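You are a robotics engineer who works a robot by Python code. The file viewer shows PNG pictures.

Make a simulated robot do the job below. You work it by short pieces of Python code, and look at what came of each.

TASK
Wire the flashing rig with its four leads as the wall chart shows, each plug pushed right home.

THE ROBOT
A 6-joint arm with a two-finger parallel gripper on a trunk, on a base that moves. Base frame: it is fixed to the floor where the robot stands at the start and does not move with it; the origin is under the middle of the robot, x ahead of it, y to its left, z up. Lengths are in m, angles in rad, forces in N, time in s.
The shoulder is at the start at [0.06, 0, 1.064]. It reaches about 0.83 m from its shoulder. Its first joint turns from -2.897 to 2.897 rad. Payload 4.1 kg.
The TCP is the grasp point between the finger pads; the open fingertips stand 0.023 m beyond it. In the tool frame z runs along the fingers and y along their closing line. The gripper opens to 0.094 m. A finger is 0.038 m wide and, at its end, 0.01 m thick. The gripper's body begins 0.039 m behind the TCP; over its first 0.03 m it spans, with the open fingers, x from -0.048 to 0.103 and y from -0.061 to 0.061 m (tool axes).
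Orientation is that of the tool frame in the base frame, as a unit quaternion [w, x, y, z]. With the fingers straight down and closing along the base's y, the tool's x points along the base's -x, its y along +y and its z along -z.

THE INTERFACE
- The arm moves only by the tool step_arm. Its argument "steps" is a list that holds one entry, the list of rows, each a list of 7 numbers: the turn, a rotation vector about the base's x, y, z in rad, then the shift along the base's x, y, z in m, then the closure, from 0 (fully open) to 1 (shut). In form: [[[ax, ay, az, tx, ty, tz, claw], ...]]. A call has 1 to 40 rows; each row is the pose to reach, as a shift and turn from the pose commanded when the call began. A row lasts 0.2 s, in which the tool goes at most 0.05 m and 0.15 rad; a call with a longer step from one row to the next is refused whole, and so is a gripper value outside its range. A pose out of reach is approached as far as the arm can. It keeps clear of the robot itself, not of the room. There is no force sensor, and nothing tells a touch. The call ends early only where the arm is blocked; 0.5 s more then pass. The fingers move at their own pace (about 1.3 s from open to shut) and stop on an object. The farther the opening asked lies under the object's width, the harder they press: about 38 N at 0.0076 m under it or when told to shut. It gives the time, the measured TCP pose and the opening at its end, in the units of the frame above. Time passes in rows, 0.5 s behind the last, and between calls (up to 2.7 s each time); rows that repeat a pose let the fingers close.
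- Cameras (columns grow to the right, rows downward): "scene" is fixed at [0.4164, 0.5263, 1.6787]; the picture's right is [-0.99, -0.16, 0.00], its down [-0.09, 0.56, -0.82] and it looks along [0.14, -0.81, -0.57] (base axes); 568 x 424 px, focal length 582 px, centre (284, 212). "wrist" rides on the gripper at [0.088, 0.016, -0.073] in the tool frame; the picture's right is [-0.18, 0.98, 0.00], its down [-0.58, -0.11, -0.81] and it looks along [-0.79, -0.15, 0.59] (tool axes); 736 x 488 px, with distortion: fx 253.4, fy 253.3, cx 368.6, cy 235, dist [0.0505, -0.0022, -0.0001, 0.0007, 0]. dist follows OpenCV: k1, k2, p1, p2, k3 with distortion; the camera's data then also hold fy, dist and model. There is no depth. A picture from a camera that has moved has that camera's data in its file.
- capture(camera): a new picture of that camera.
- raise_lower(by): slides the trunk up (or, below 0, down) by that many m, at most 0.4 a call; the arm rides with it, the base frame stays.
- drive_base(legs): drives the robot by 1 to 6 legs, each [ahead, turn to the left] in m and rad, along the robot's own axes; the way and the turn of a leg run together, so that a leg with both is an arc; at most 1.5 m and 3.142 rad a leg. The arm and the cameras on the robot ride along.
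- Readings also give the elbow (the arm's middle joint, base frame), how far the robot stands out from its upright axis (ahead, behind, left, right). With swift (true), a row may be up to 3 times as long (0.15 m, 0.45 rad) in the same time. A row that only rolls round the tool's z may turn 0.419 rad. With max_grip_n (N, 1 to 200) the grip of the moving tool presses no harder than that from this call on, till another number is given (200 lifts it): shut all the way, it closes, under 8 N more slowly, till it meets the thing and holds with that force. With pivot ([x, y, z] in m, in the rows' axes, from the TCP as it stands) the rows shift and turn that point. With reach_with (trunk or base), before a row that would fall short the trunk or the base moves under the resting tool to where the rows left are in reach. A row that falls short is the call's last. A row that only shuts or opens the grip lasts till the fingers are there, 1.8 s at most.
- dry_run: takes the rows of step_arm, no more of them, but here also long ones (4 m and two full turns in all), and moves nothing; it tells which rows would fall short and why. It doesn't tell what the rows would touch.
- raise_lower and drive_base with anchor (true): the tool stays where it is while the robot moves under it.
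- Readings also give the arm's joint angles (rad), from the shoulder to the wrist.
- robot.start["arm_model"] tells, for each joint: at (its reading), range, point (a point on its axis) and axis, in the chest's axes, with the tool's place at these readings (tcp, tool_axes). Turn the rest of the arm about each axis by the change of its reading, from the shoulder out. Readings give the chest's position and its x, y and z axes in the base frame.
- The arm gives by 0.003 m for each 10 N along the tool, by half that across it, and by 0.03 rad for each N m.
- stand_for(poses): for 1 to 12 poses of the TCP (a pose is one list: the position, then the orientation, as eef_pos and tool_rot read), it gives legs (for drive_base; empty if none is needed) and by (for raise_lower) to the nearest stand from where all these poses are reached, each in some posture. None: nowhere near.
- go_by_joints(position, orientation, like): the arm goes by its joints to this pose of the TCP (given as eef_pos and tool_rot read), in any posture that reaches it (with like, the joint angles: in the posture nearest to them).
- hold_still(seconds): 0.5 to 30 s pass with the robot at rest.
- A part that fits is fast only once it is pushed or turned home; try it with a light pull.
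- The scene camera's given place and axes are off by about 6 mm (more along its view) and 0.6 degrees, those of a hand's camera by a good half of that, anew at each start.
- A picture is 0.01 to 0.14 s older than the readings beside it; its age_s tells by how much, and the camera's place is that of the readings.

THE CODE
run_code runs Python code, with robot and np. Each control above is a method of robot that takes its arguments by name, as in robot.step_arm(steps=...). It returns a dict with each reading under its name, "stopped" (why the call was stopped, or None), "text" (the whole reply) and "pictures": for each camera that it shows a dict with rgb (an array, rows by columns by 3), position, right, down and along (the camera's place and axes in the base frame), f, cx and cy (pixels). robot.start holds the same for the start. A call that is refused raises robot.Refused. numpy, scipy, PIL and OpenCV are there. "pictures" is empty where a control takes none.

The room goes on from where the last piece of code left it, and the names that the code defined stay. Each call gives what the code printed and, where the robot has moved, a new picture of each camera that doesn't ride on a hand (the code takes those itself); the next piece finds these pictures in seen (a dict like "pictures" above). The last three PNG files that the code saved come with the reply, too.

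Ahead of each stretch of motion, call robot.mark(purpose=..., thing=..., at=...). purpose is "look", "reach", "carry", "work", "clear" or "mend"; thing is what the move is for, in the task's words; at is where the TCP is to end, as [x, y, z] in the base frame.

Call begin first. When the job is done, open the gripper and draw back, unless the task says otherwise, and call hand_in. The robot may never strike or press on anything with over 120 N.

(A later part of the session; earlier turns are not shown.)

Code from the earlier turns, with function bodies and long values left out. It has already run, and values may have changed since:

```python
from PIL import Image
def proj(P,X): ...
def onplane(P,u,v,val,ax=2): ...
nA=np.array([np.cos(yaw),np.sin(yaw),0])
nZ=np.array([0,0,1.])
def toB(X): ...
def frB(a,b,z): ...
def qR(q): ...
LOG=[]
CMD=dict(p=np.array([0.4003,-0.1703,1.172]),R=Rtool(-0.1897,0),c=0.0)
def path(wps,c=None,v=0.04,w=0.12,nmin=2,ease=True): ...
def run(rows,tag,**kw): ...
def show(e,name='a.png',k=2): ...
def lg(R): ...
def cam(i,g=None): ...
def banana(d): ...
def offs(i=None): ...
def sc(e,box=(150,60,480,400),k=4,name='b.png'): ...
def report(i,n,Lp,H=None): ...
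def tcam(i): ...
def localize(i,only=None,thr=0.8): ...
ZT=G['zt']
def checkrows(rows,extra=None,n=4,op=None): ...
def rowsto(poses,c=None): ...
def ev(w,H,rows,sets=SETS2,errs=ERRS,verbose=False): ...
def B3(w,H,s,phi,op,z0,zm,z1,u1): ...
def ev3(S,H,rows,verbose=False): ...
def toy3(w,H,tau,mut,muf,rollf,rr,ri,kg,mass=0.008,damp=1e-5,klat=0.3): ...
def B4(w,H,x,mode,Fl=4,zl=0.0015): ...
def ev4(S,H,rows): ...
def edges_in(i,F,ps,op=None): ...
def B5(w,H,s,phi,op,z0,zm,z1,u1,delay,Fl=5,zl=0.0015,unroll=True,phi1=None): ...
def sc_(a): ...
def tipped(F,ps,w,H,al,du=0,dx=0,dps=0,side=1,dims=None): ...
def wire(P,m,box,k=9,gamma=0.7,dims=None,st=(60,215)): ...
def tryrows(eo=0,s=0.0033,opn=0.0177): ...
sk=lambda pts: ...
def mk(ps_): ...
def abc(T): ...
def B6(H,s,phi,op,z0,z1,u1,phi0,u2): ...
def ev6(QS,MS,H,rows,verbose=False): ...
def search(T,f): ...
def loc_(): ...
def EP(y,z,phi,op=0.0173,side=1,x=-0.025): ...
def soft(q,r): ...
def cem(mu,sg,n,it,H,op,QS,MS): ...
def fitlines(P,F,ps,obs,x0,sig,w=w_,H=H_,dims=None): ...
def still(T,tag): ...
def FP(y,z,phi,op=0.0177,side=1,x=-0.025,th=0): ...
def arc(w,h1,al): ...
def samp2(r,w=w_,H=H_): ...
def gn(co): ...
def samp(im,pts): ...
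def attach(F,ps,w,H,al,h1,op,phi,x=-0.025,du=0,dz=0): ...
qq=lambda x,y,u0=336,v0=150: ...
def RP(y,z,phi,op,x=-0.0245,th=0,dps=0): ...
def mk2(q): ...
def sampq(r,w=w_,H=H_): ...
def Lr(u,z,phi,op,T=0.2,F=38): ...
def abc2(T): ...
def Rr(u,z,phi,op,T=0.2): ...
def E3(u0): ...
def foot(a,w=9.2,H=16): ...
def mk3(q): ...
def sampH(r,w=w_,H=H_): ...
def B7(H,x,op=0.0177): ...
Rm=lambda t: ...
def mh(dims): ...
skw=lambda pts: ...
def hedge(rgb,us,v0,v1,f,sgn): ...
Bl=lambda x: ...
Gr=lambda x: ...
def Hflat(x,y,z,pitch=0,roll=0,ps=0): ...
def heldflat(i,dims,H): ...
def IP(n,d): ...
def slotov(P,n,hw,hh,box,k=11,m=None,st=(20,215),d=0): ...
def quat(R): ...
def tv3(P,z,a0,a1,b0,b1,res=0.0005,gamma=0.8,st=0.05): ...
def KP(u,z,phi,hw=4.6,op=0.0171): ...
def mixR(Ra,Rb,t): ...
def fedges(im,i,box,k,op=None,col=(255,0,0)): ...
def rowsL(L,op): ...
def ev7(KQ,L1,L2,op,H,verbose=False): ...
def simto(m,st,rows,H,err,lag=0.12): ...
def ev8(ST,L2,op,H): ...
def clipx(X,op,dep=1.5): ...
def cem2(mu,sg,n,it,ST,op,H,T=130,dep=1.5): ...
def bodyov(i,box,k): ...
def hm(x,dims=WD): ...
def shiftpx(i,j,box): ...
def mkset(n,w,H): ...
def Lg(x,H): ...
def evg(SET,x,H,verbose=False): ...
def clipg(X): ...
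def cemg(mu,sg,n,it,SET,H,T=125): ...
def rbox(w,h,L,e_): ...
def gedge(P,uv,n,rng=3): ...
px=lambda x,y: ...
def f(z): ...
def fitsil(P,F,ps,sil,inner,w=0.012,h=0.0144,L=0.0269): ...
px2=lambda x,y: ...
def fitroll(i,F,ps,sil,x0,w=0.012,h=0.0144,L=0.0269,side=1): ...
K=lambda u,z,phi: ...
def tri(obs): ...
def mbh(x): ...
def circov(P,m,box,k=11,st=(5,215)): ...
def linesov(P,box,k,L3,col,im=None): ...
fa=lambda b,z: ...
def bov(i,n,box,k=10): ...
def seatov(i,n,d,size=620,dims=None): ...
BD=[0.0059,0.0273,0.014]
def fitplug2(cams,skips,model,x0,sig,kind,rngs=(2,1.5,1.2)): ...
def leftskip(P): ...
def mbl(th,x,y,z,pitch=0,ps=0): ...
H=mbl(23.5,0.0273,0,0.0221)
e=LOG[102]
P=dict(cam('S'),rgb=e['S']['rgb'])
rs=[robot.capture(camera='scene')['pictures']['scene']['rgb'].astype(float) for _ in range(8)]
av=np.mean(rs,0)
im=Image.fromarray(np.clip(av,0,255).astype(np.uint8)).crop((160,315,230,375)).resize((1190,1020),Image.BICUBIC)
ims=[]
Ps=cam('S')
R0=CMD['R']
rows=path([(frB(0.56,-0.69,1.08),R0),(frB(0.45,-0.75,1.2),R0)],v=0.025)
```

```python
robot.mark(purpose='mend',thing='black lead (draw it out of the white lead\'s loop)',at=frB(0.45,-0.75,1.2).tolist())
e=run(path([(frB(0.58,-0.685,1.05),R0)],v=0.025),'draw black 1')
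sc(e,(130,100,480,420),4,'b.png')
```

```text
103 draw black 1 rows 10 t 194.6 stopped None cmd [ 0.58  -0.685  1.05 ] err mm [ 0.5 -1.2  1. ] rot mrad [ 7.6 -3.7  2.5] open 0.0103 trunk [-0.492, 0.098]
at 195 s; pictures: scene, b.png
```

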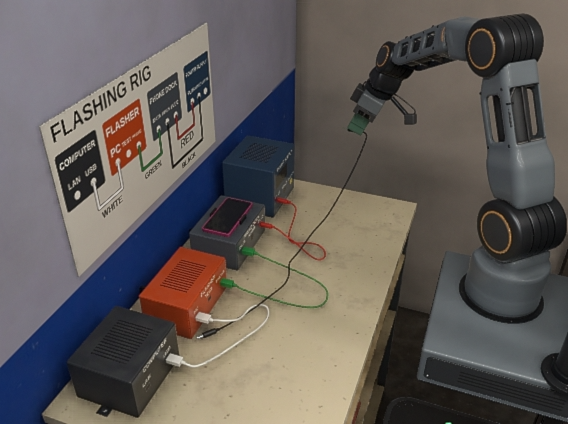

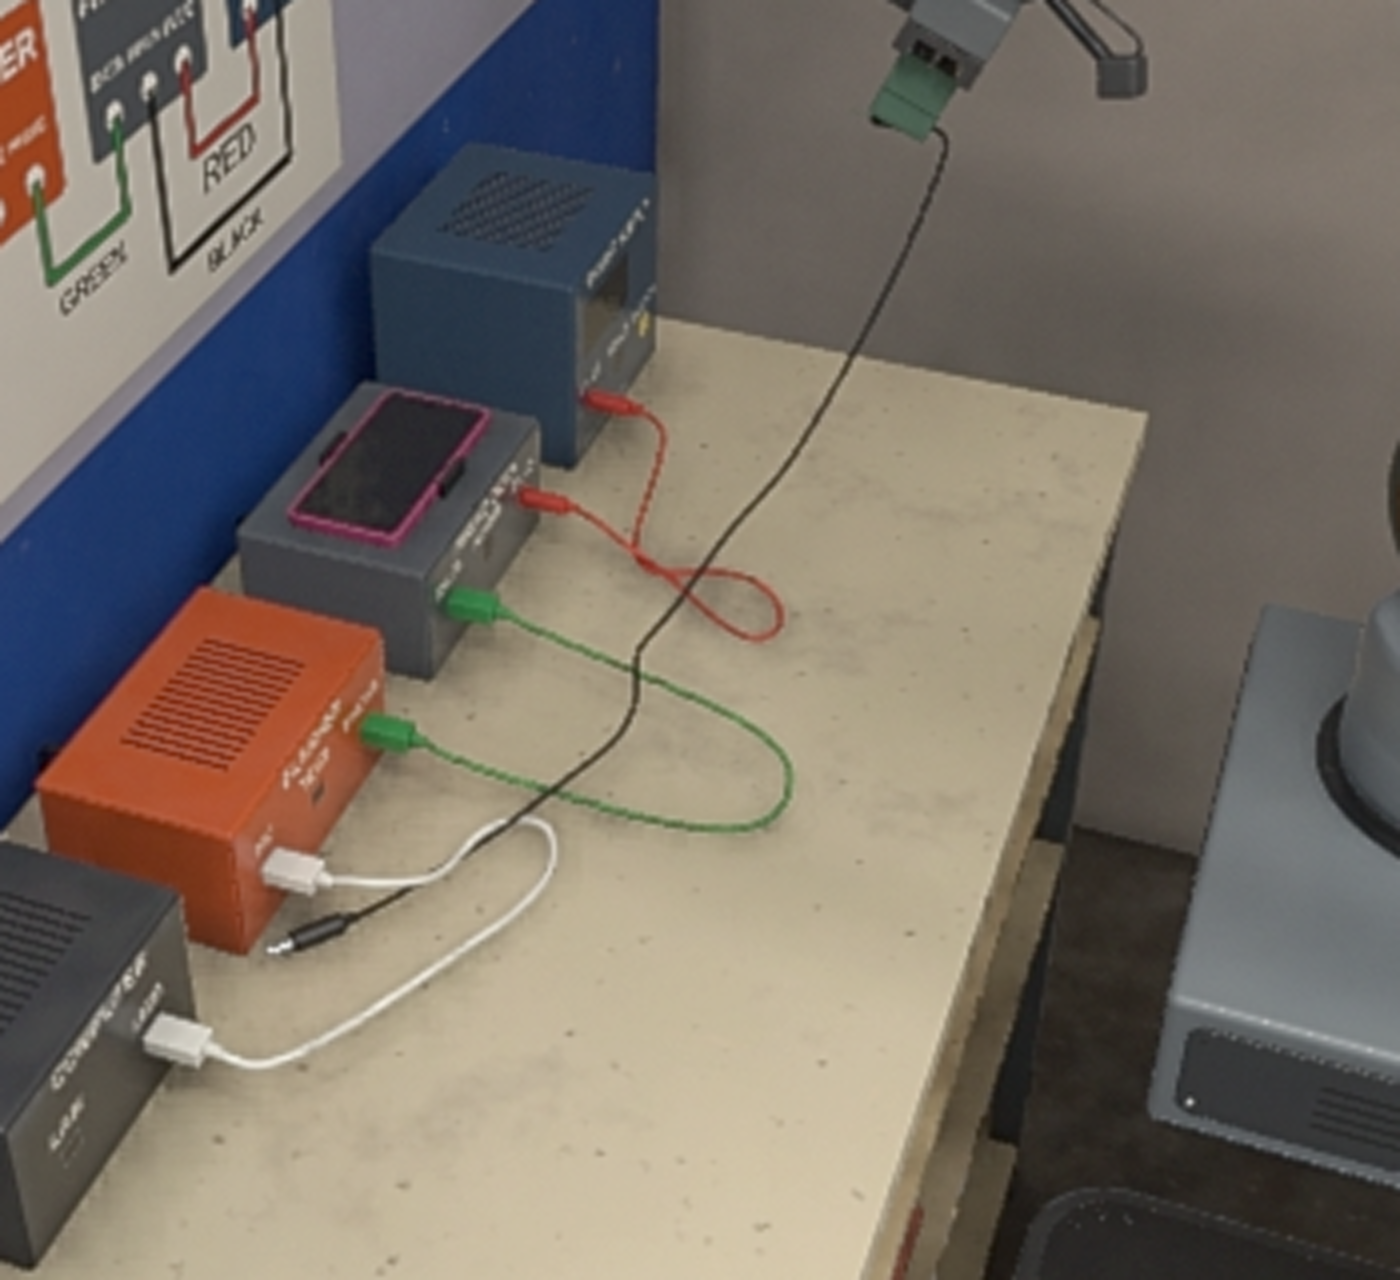

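```python
rows=path([(frB(0.445,-0.775,1.195),R0)],v=0.025)
t_=robot.dry_run(steps=[rows.tolist()])['text'];print(t_)
if 'every row' in t_:
    e=run(rows,'draw black 2')
    sc(e,(130,60,480,400),4,'b.png')
    Image.fromarray(tv3(dict(cam('S'),rgb=e['S']['rgb']),ZT+0.005,0.40,0.85,-0.80,0.15,res=0.0007)).save('a.png')
```

```text
every row is in reach
104 draw black 2 rows 10 t 197.1 stopped None cmd [ 0.445 -0.775  1.195] err mm [-1.4 -2.7 -0.3] rot mrad [ 7.2 -3.7  4.5] open 0.0103 trunk [-0.492, 0.098]
at 197 s; pictures: scene, b.png, a.png
```

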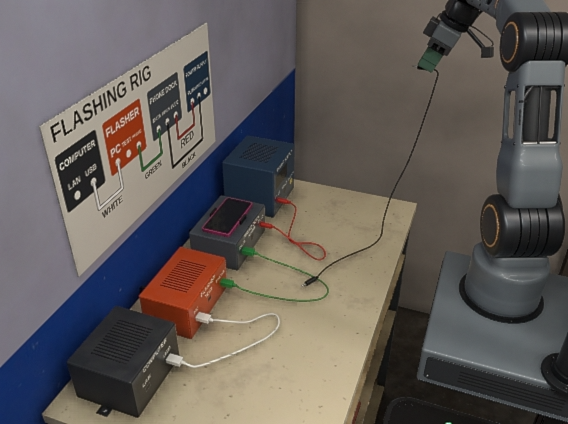

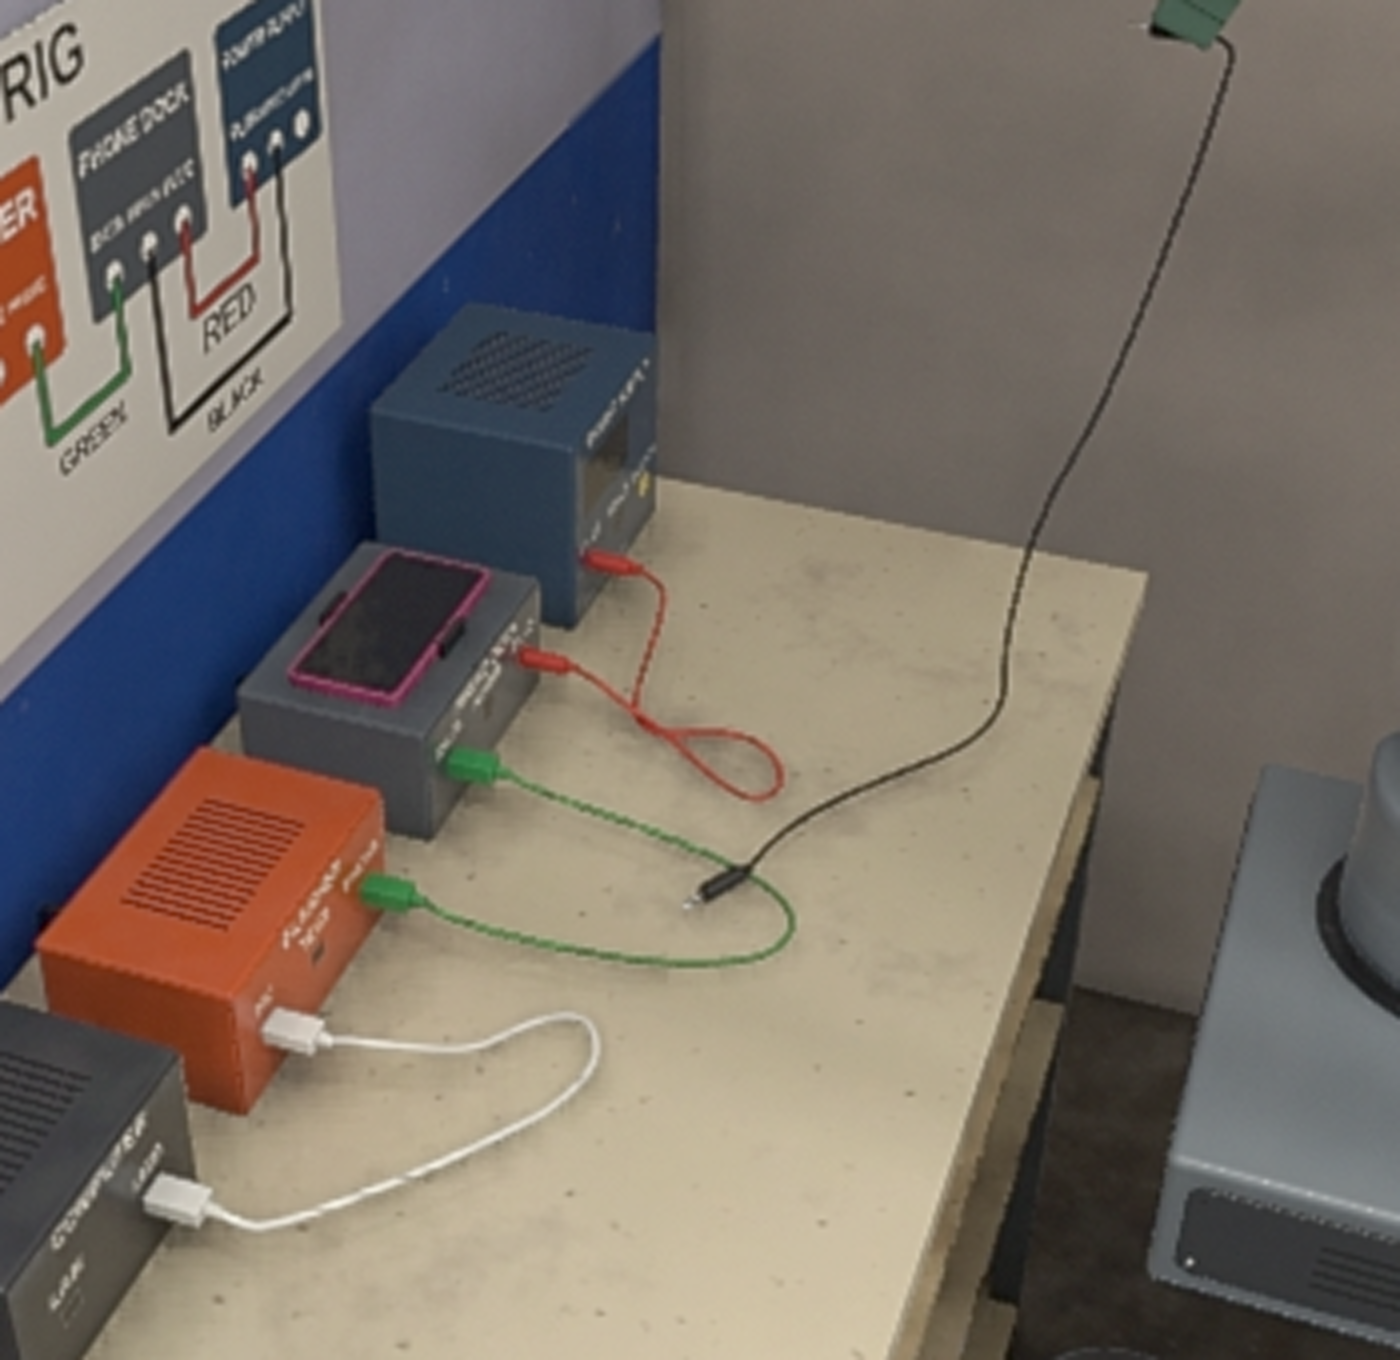

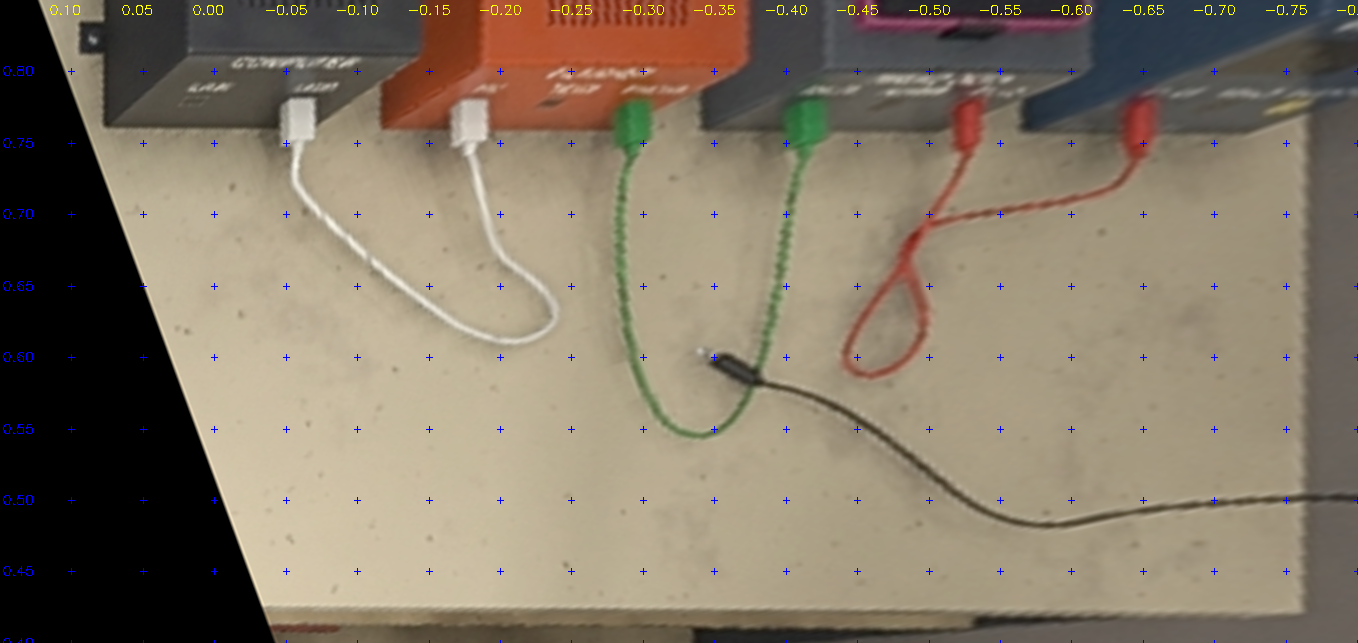

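```python
tgt=frB(0.41,-0.80,1.222)
robot.mark(purpose='mend',thing='black lead (draw its loose plug off the green lead)',at=tgt.tolist())
rows=path([(tgt,R0)],v=0.02)
t_=robot.dry_run(steps=[rows.tolist()])['text'];print(t_)
if 'every row' in t_:
    e=run(rows,'draw black 3')
    sc(e,(130,30,480,370),4,'b.png')
    Image.fromarray(tv3(dict(cam('S'),rgb=e['S']['rgb']),ZT+0.005,0.40,0.85,-0.80,0.15,res=0.0007)).save('a.png')
```

```text
every row is in reach
105 draw black 3 rows 4 t 198.6 stopped None cmd [ 0.41  -0.8    1.222] err mm [-1.4 -2.1  0.4] rot mrad [ 7.2 -3.7  4.5] open 0.0103 trunk [-0.492, 0.098]
at 199 s; pictures: scene, b.png, a.png
```

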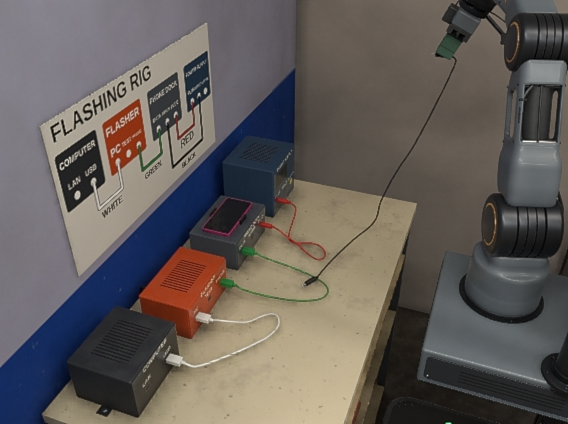

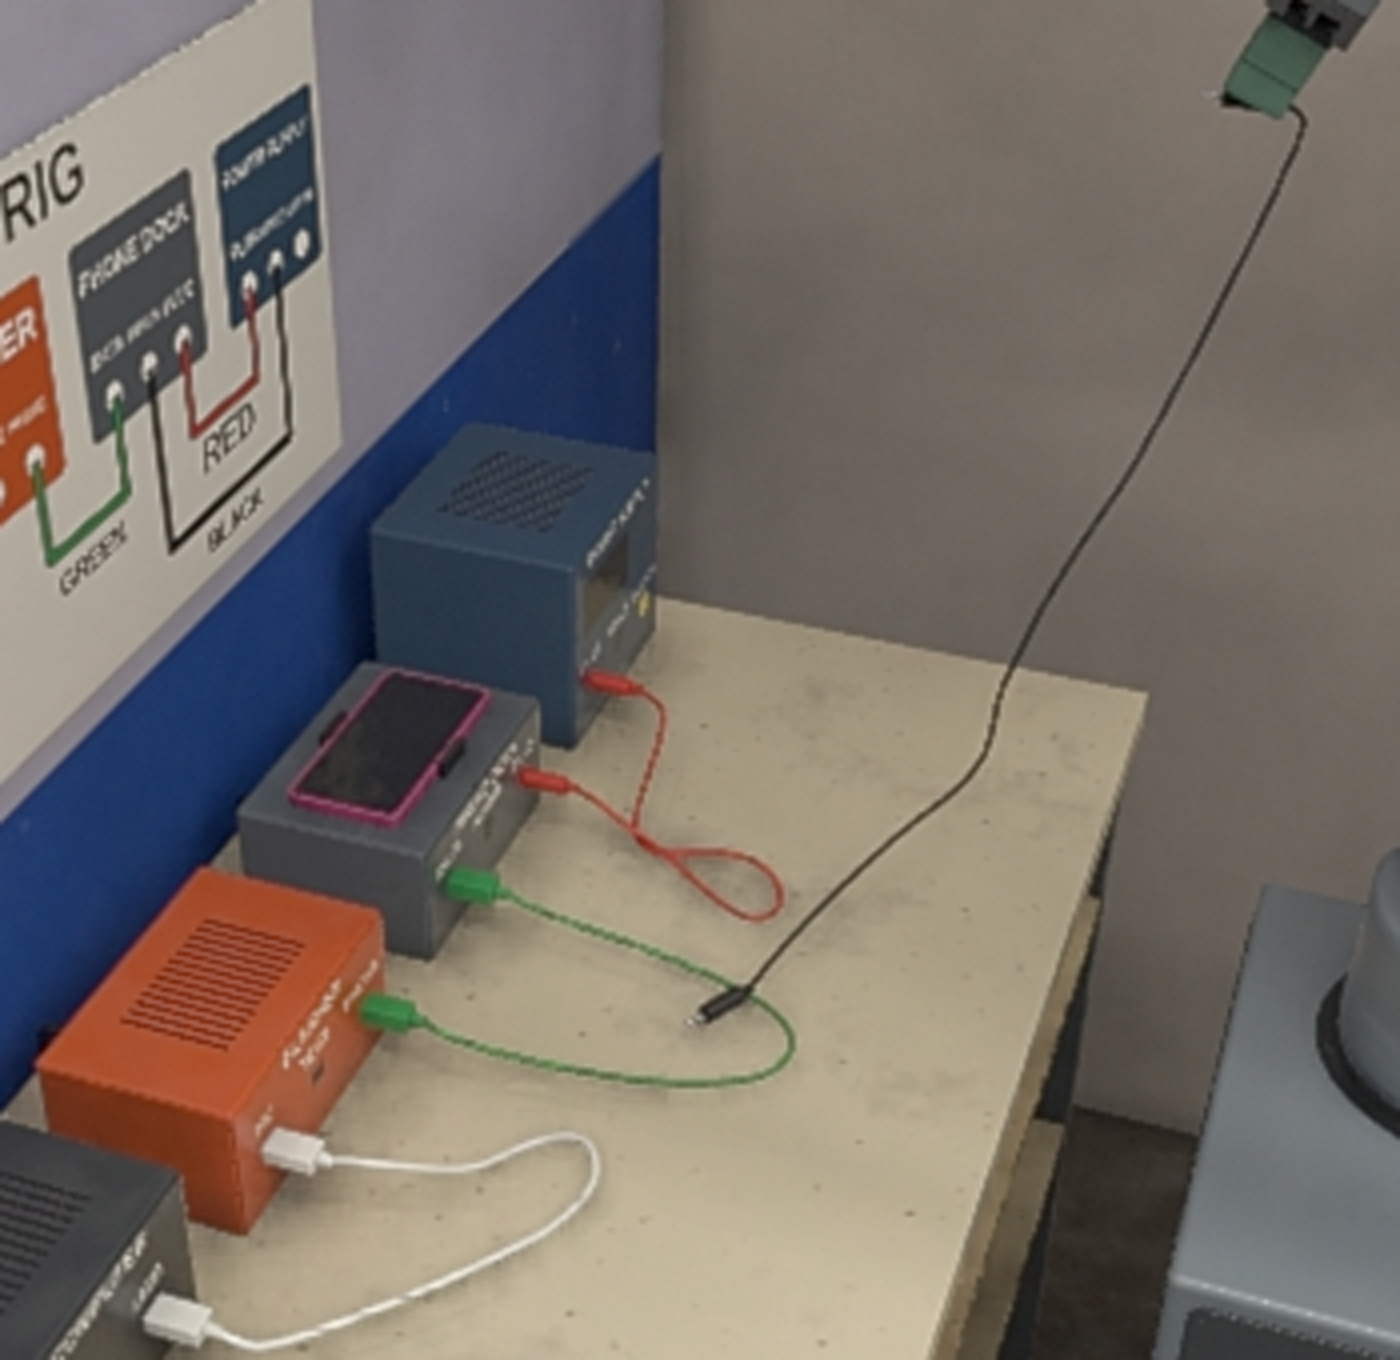

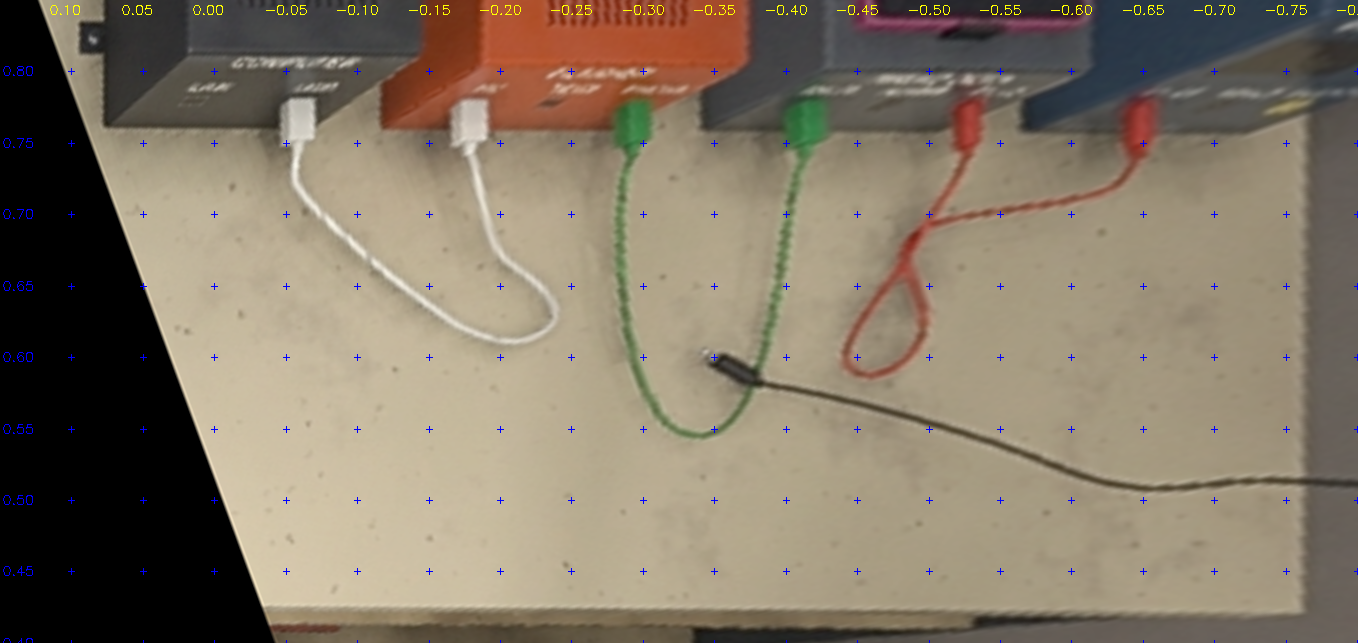

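```python
tgt=frB(0.375,-0.845,1.24)
robot.mark(purpose='mend',thing='black lead (draw its loose plug off the green lead)',at=tgt.tolist())
rows=path([(tgt,R0)],v=0.02)
t_=robot.dry_run(steps=[rows.tolist()])['text'];print(t_)
if 'every row' in t_:
    e=run(rows,'draw black 4')
    sc(e,(160,20,510,360),4,'b.png')
    Image.fromarray(tv3(dict(cam('S'),rgb=e['S']['rgb']),ZT+0.005,0.40,0.85,-0.80,0.15,res=0.0007)).save('a.png')
```

```text
every row is in reach
106 draw black 4 rows 5 t 200.5 stopped None cmd [ 0.375 -0.845  1.24 ] err mm [-0.6 -1.4 -0.4] rot mrad [ 7.2 -3.7  4.5] open 0.0102 trunk [-0.492, 0.098]
at 201 s; pictures: scene, b.png, a.png
```

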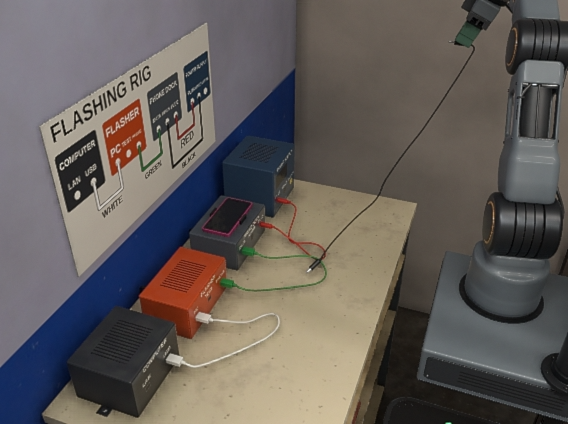

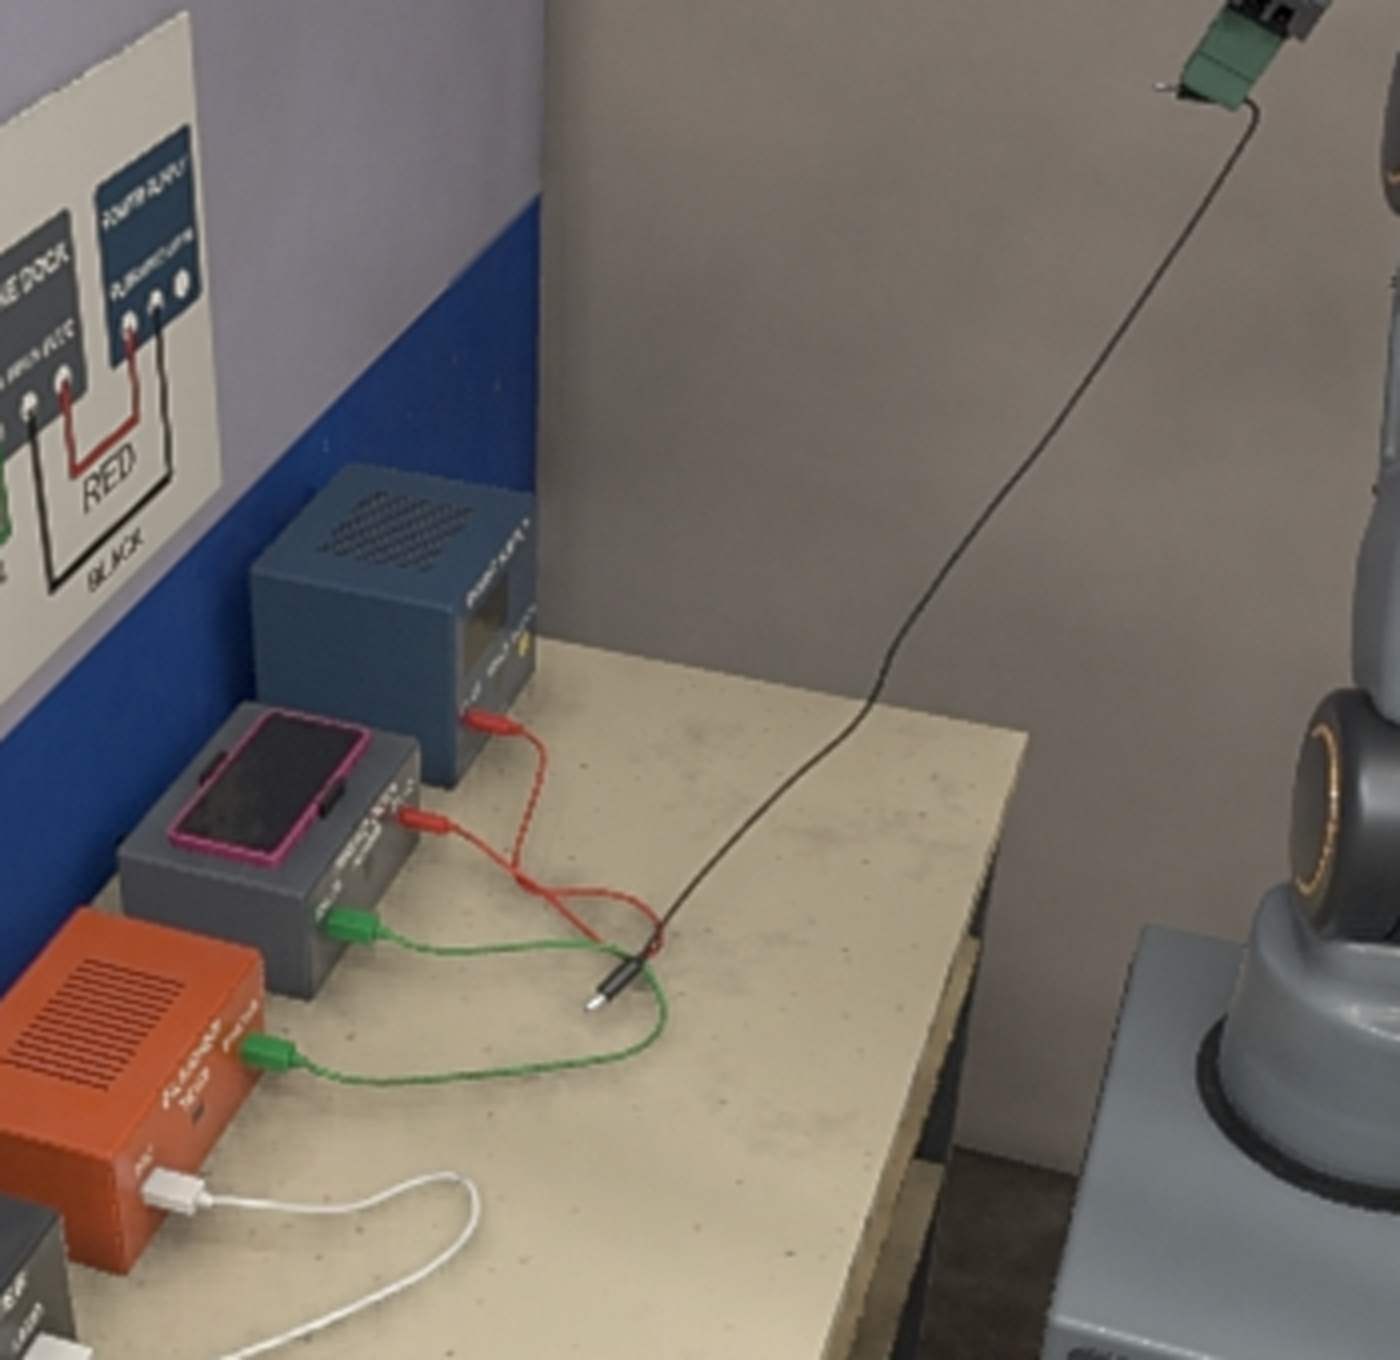

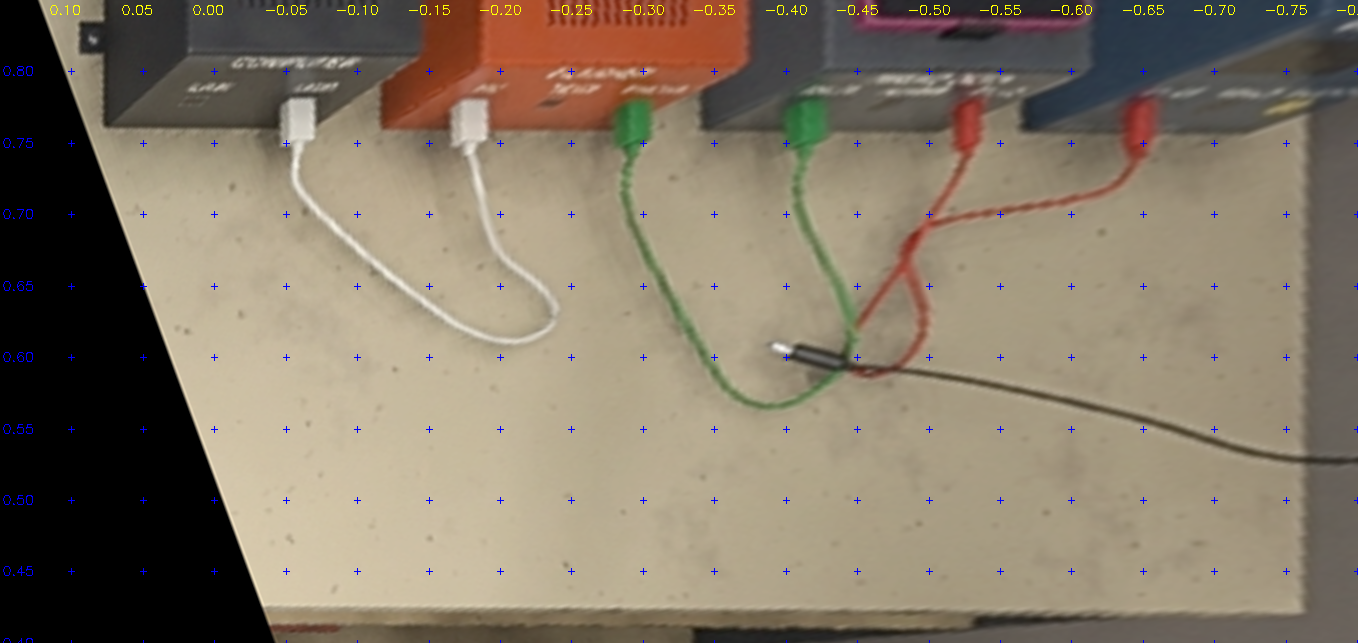

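```python
o=offs(102)
p20,R20=IP('psMINUS',0.022)
print(toB(p20),np.degrees(toB(lg(R20@R0.T))))
robot.mark(purpose='carry',thing='black lead\'s plug to SUPPLY MINUS',at=p20.tolist())
p65=IP('psMINUS',0.06)[0]
rows=path([(frB(0.42,-0.78,1.09),R0),(frB(0.53,-0.70,0.95),R0),(frB(0.64,-0.652,0.875),R20),(p65+nZ*0.001,R20),(p20,R20)],v=0.03)
print(len(rows));print(np.round([toB(CMD['p']+r_[3:6]) for r_ in rows[-8:]],4))
checkrows(rows,op=0.0103)
t_=robot.dry_run(steps=[rows.tolist()])['text'];print(t_)
```

```text
[ 0.7089 -0.6457  0.8622] [-0.3736  0.1149 -0.0866]
21
[[ 0.5527 -0.6877  0.9305]
 [ 0.5754 -0.676   0.9132]
 [ 0.5995 -0.6652  0.897 ]
 [ 0.6247 -0.6561  0.8826]
 [ 0.6512 -0.6495  0.8695]
 [ 0.6797 -0.6444  0.8628]
 [ 0.7019 -0.645   0.8623]
 [ 0.7089 -0.6457  0.8622]]
clearance mm [(('fingers', 'ps'), 21.5), (('block', 'ps'), 22.2), (('fingers', 'bench'), 32.7), (('rail', 'ps'), 40.5)]
every row is in reach
at 201 s; pictures: scene
```

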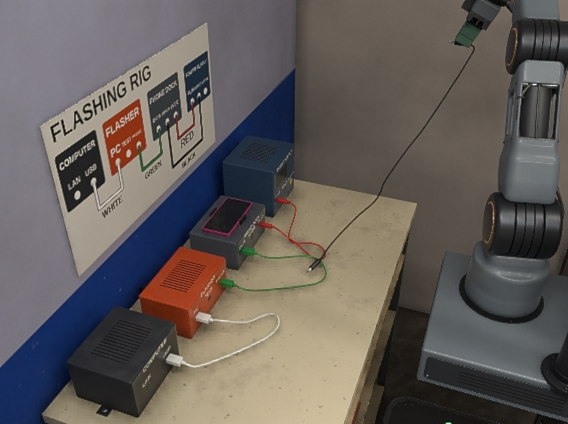

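```python
rows2=np.r_[rows[:-3],rowsto([(p20-nA*d_+nZ*z_,R20) for d_,z_ in((0.034,0.0015),(0.016,0.0003),(0.005,0),(0,0))])]
e=run(rows2,'psMINUS 22');i=len(LOG)-1
localize(i,['dkMINUS','EARTH']);report(i,'psMINUS',0.014,H)
sc(e,(130,100,480,420),4,'b.png');show(e,'c.png')
Image.fromarray(tv3(dict(cam('S'),rgb=e['S']['rgb']),ZT+0.005,0.38,0.85,-0.85,-0.1,res=0.0006)).save('a.png')
```

```text
107 psMINUS 22 rows 22 t 206.6 stopped None cmd [ 0.7089 -0.6457  0.8622] err mm [-0.8 -1.5 -0.3] rot mrad [ 7.6 -2.3  4.7] open 0.0102 trunk [-0.492, 0.098]
loc 107 specks 8 [] corr [-0.5  0.9  0.2 -0.1  0.2  0.7] med px 0.15
view 107 shoulder-sock mm [-21.46   1.02  -0.19] tip-sock [-7.46  0.98 -0.2 ] roll,pitch(down+),yaw [0.02 0.03 0.13] | tool-cmd [-0.71 -1.02  0.51] [ 6.8 -1.5  3.7]
at 207 s; pictures: scene, b.png, c.png, a.png
```

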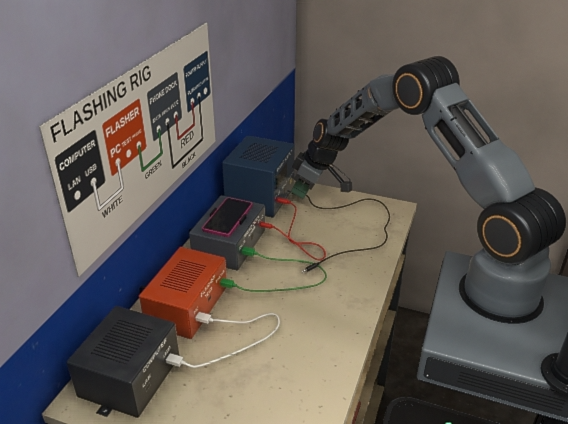

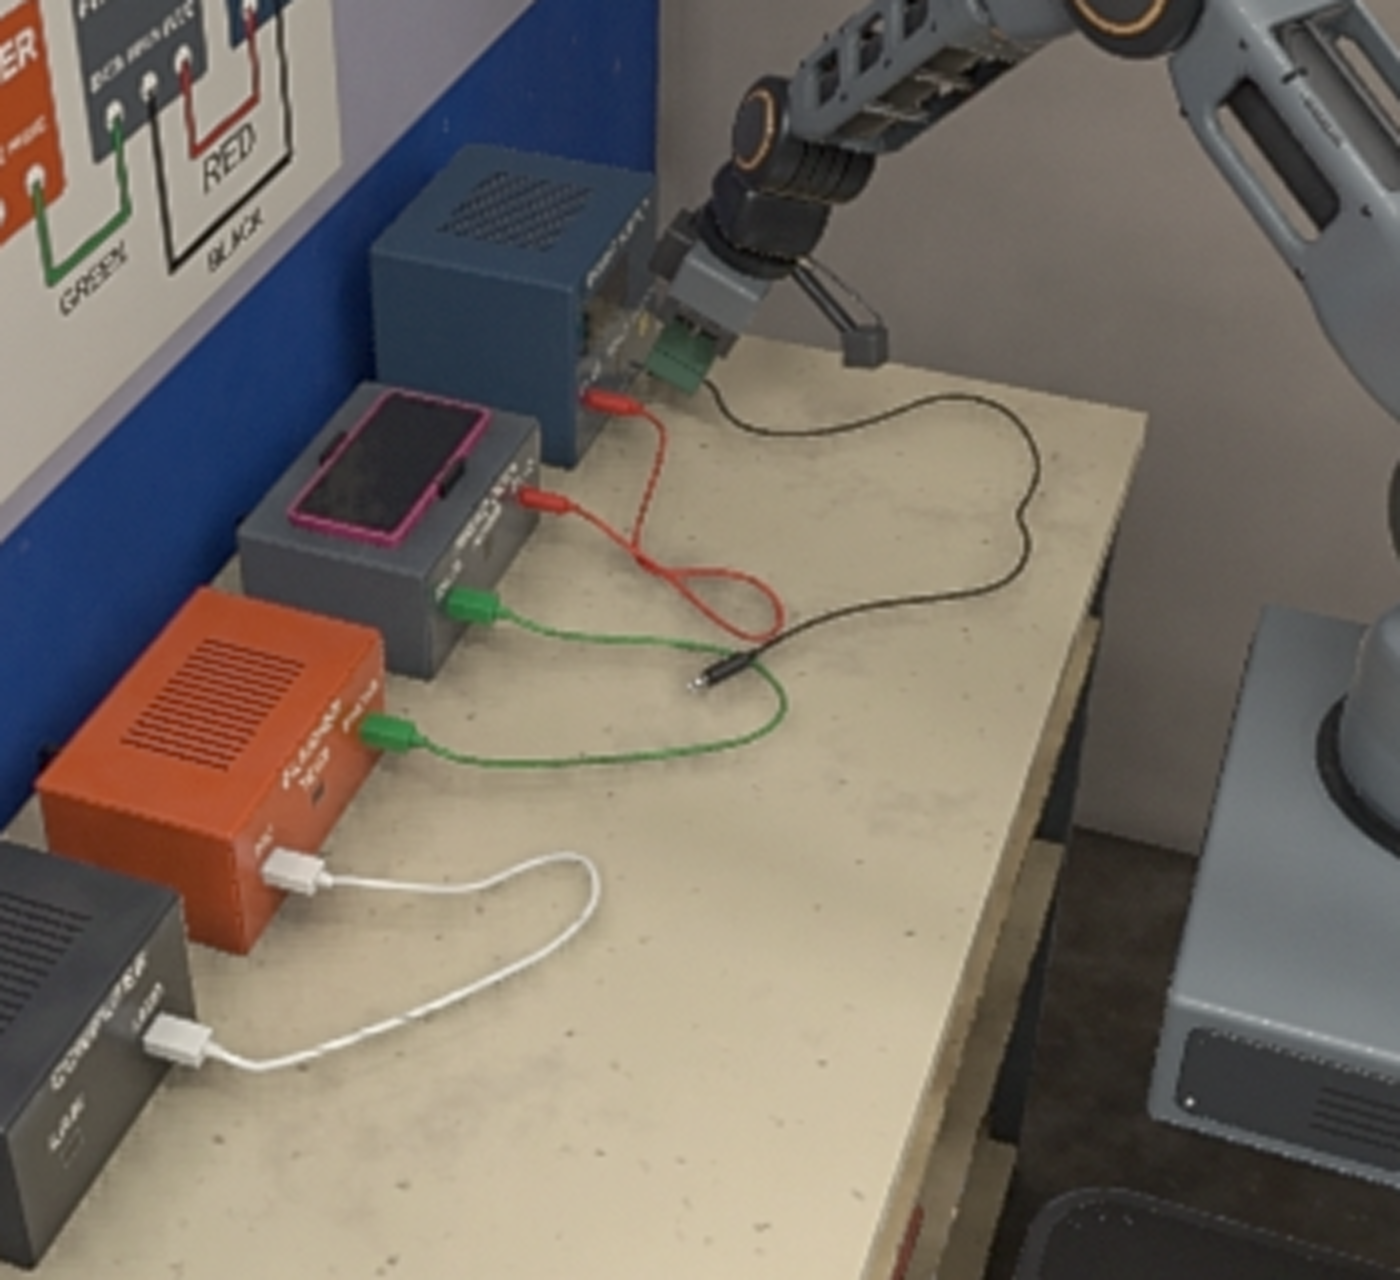

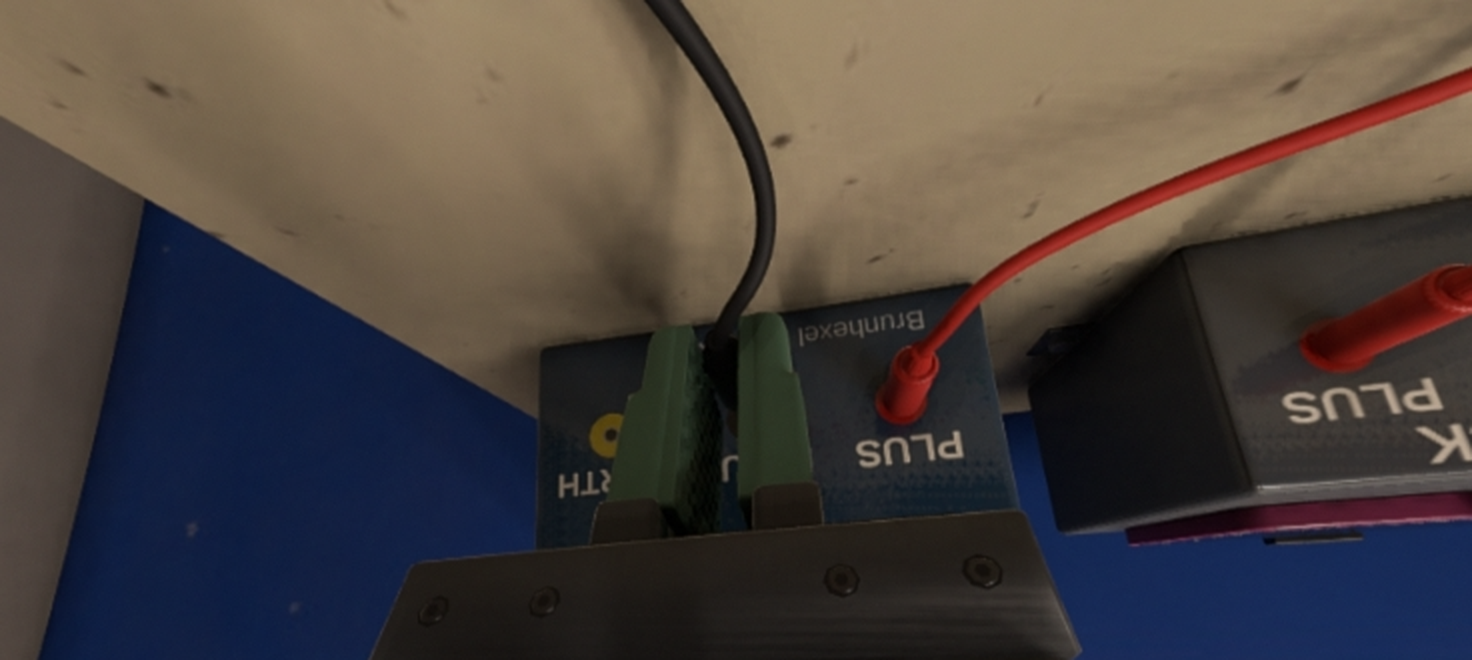

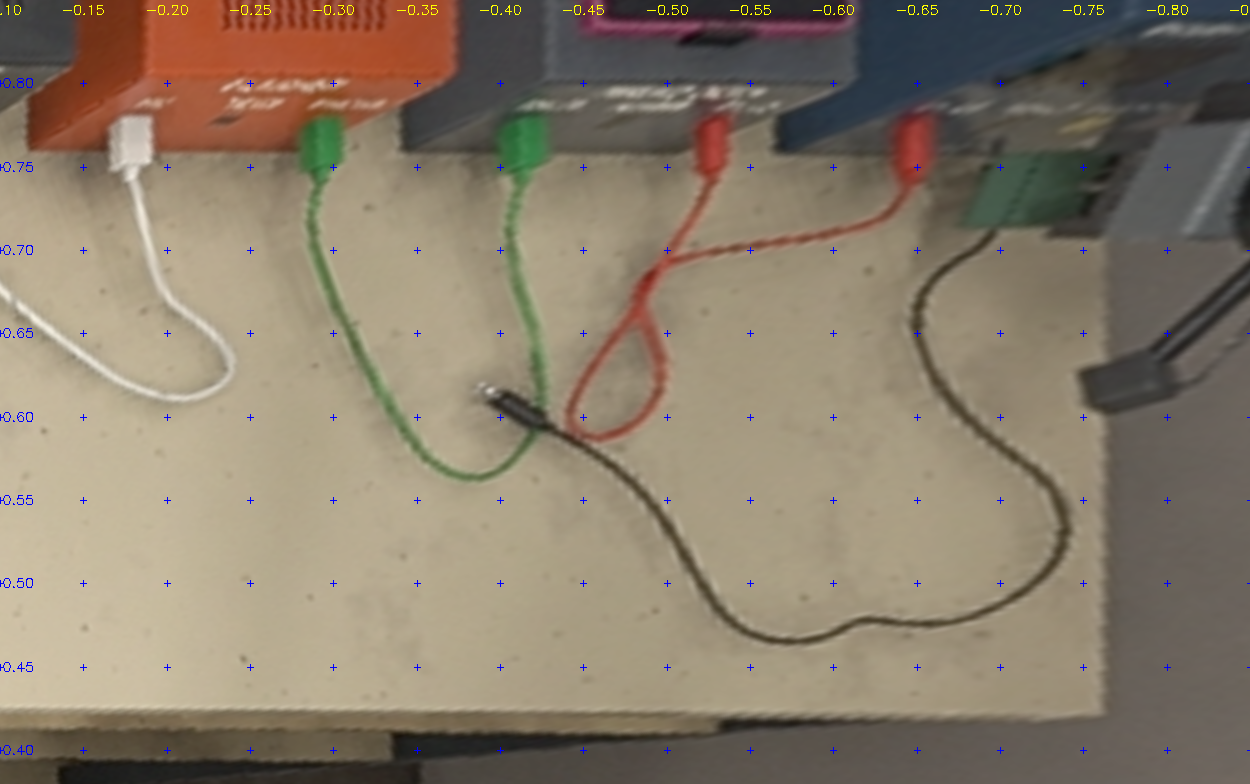

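```python
box=np.array([330,145,400,235])
ims=[]
for j in(100,102,106,107):
    P=tcam(j)
    ims.append(np.concatenate([wire(P,None,box,k=6,st=(5,110)),circov(P,(banana(BD),*H),box,k=6,st=(5,110))],0))
Image.fromarray(np.concatenate(ims,1)).save('a.png')
# scene view of the held plug
ims=[]
for j in(103,104,105,106):
    Ps=dict(cam('S'),rgb=LOG[j]['S']['rgb']);r_=LOG[j]['r'];Rt=qR(r_['tool_rot']);pt=np.array(r_['eef_pos'])
    Rp=Rt@H[0];pp=pt+Rt@H[1]
    c_=proj(Ps,[pt]).reshape(2);bx=np.array([c_[0]-22,c_[1]-16,c_[0]+18,c_[1]+20]).astype(int)
    im=np.array(Image.fromarray(Ps['rgb']).crop(tuple(bx)).resize((440,396),Image.BICUBIC));im2=im.copy()
    fp=np.array([[x,0.016,z] for x,z in((-0.019,-0.015),(-0.019,0.023),(0.019,0.023),(0.019,-0.015))])@Rt.T+pt
    fp2=np.array([[x,-0.016,z] for x,z in((-0.019,-0.015),(-0.019,0.023),(0.019,0.023),(0.019,-0.015))])@Rt.T+pt
    linesov(Ps,bx,11,[np.array([pp+Rp[:,0]*0.014,pp,pp-Rp[:,0]*0.0273]),fp],(0,255,255),im2)
    ims.append(np.concatenate([im,im2],0))
Image.fromarray(np.concatenate(ims,1)).save('b.png')
```

```text
at 207 s; pictures: a.png, b.png
```

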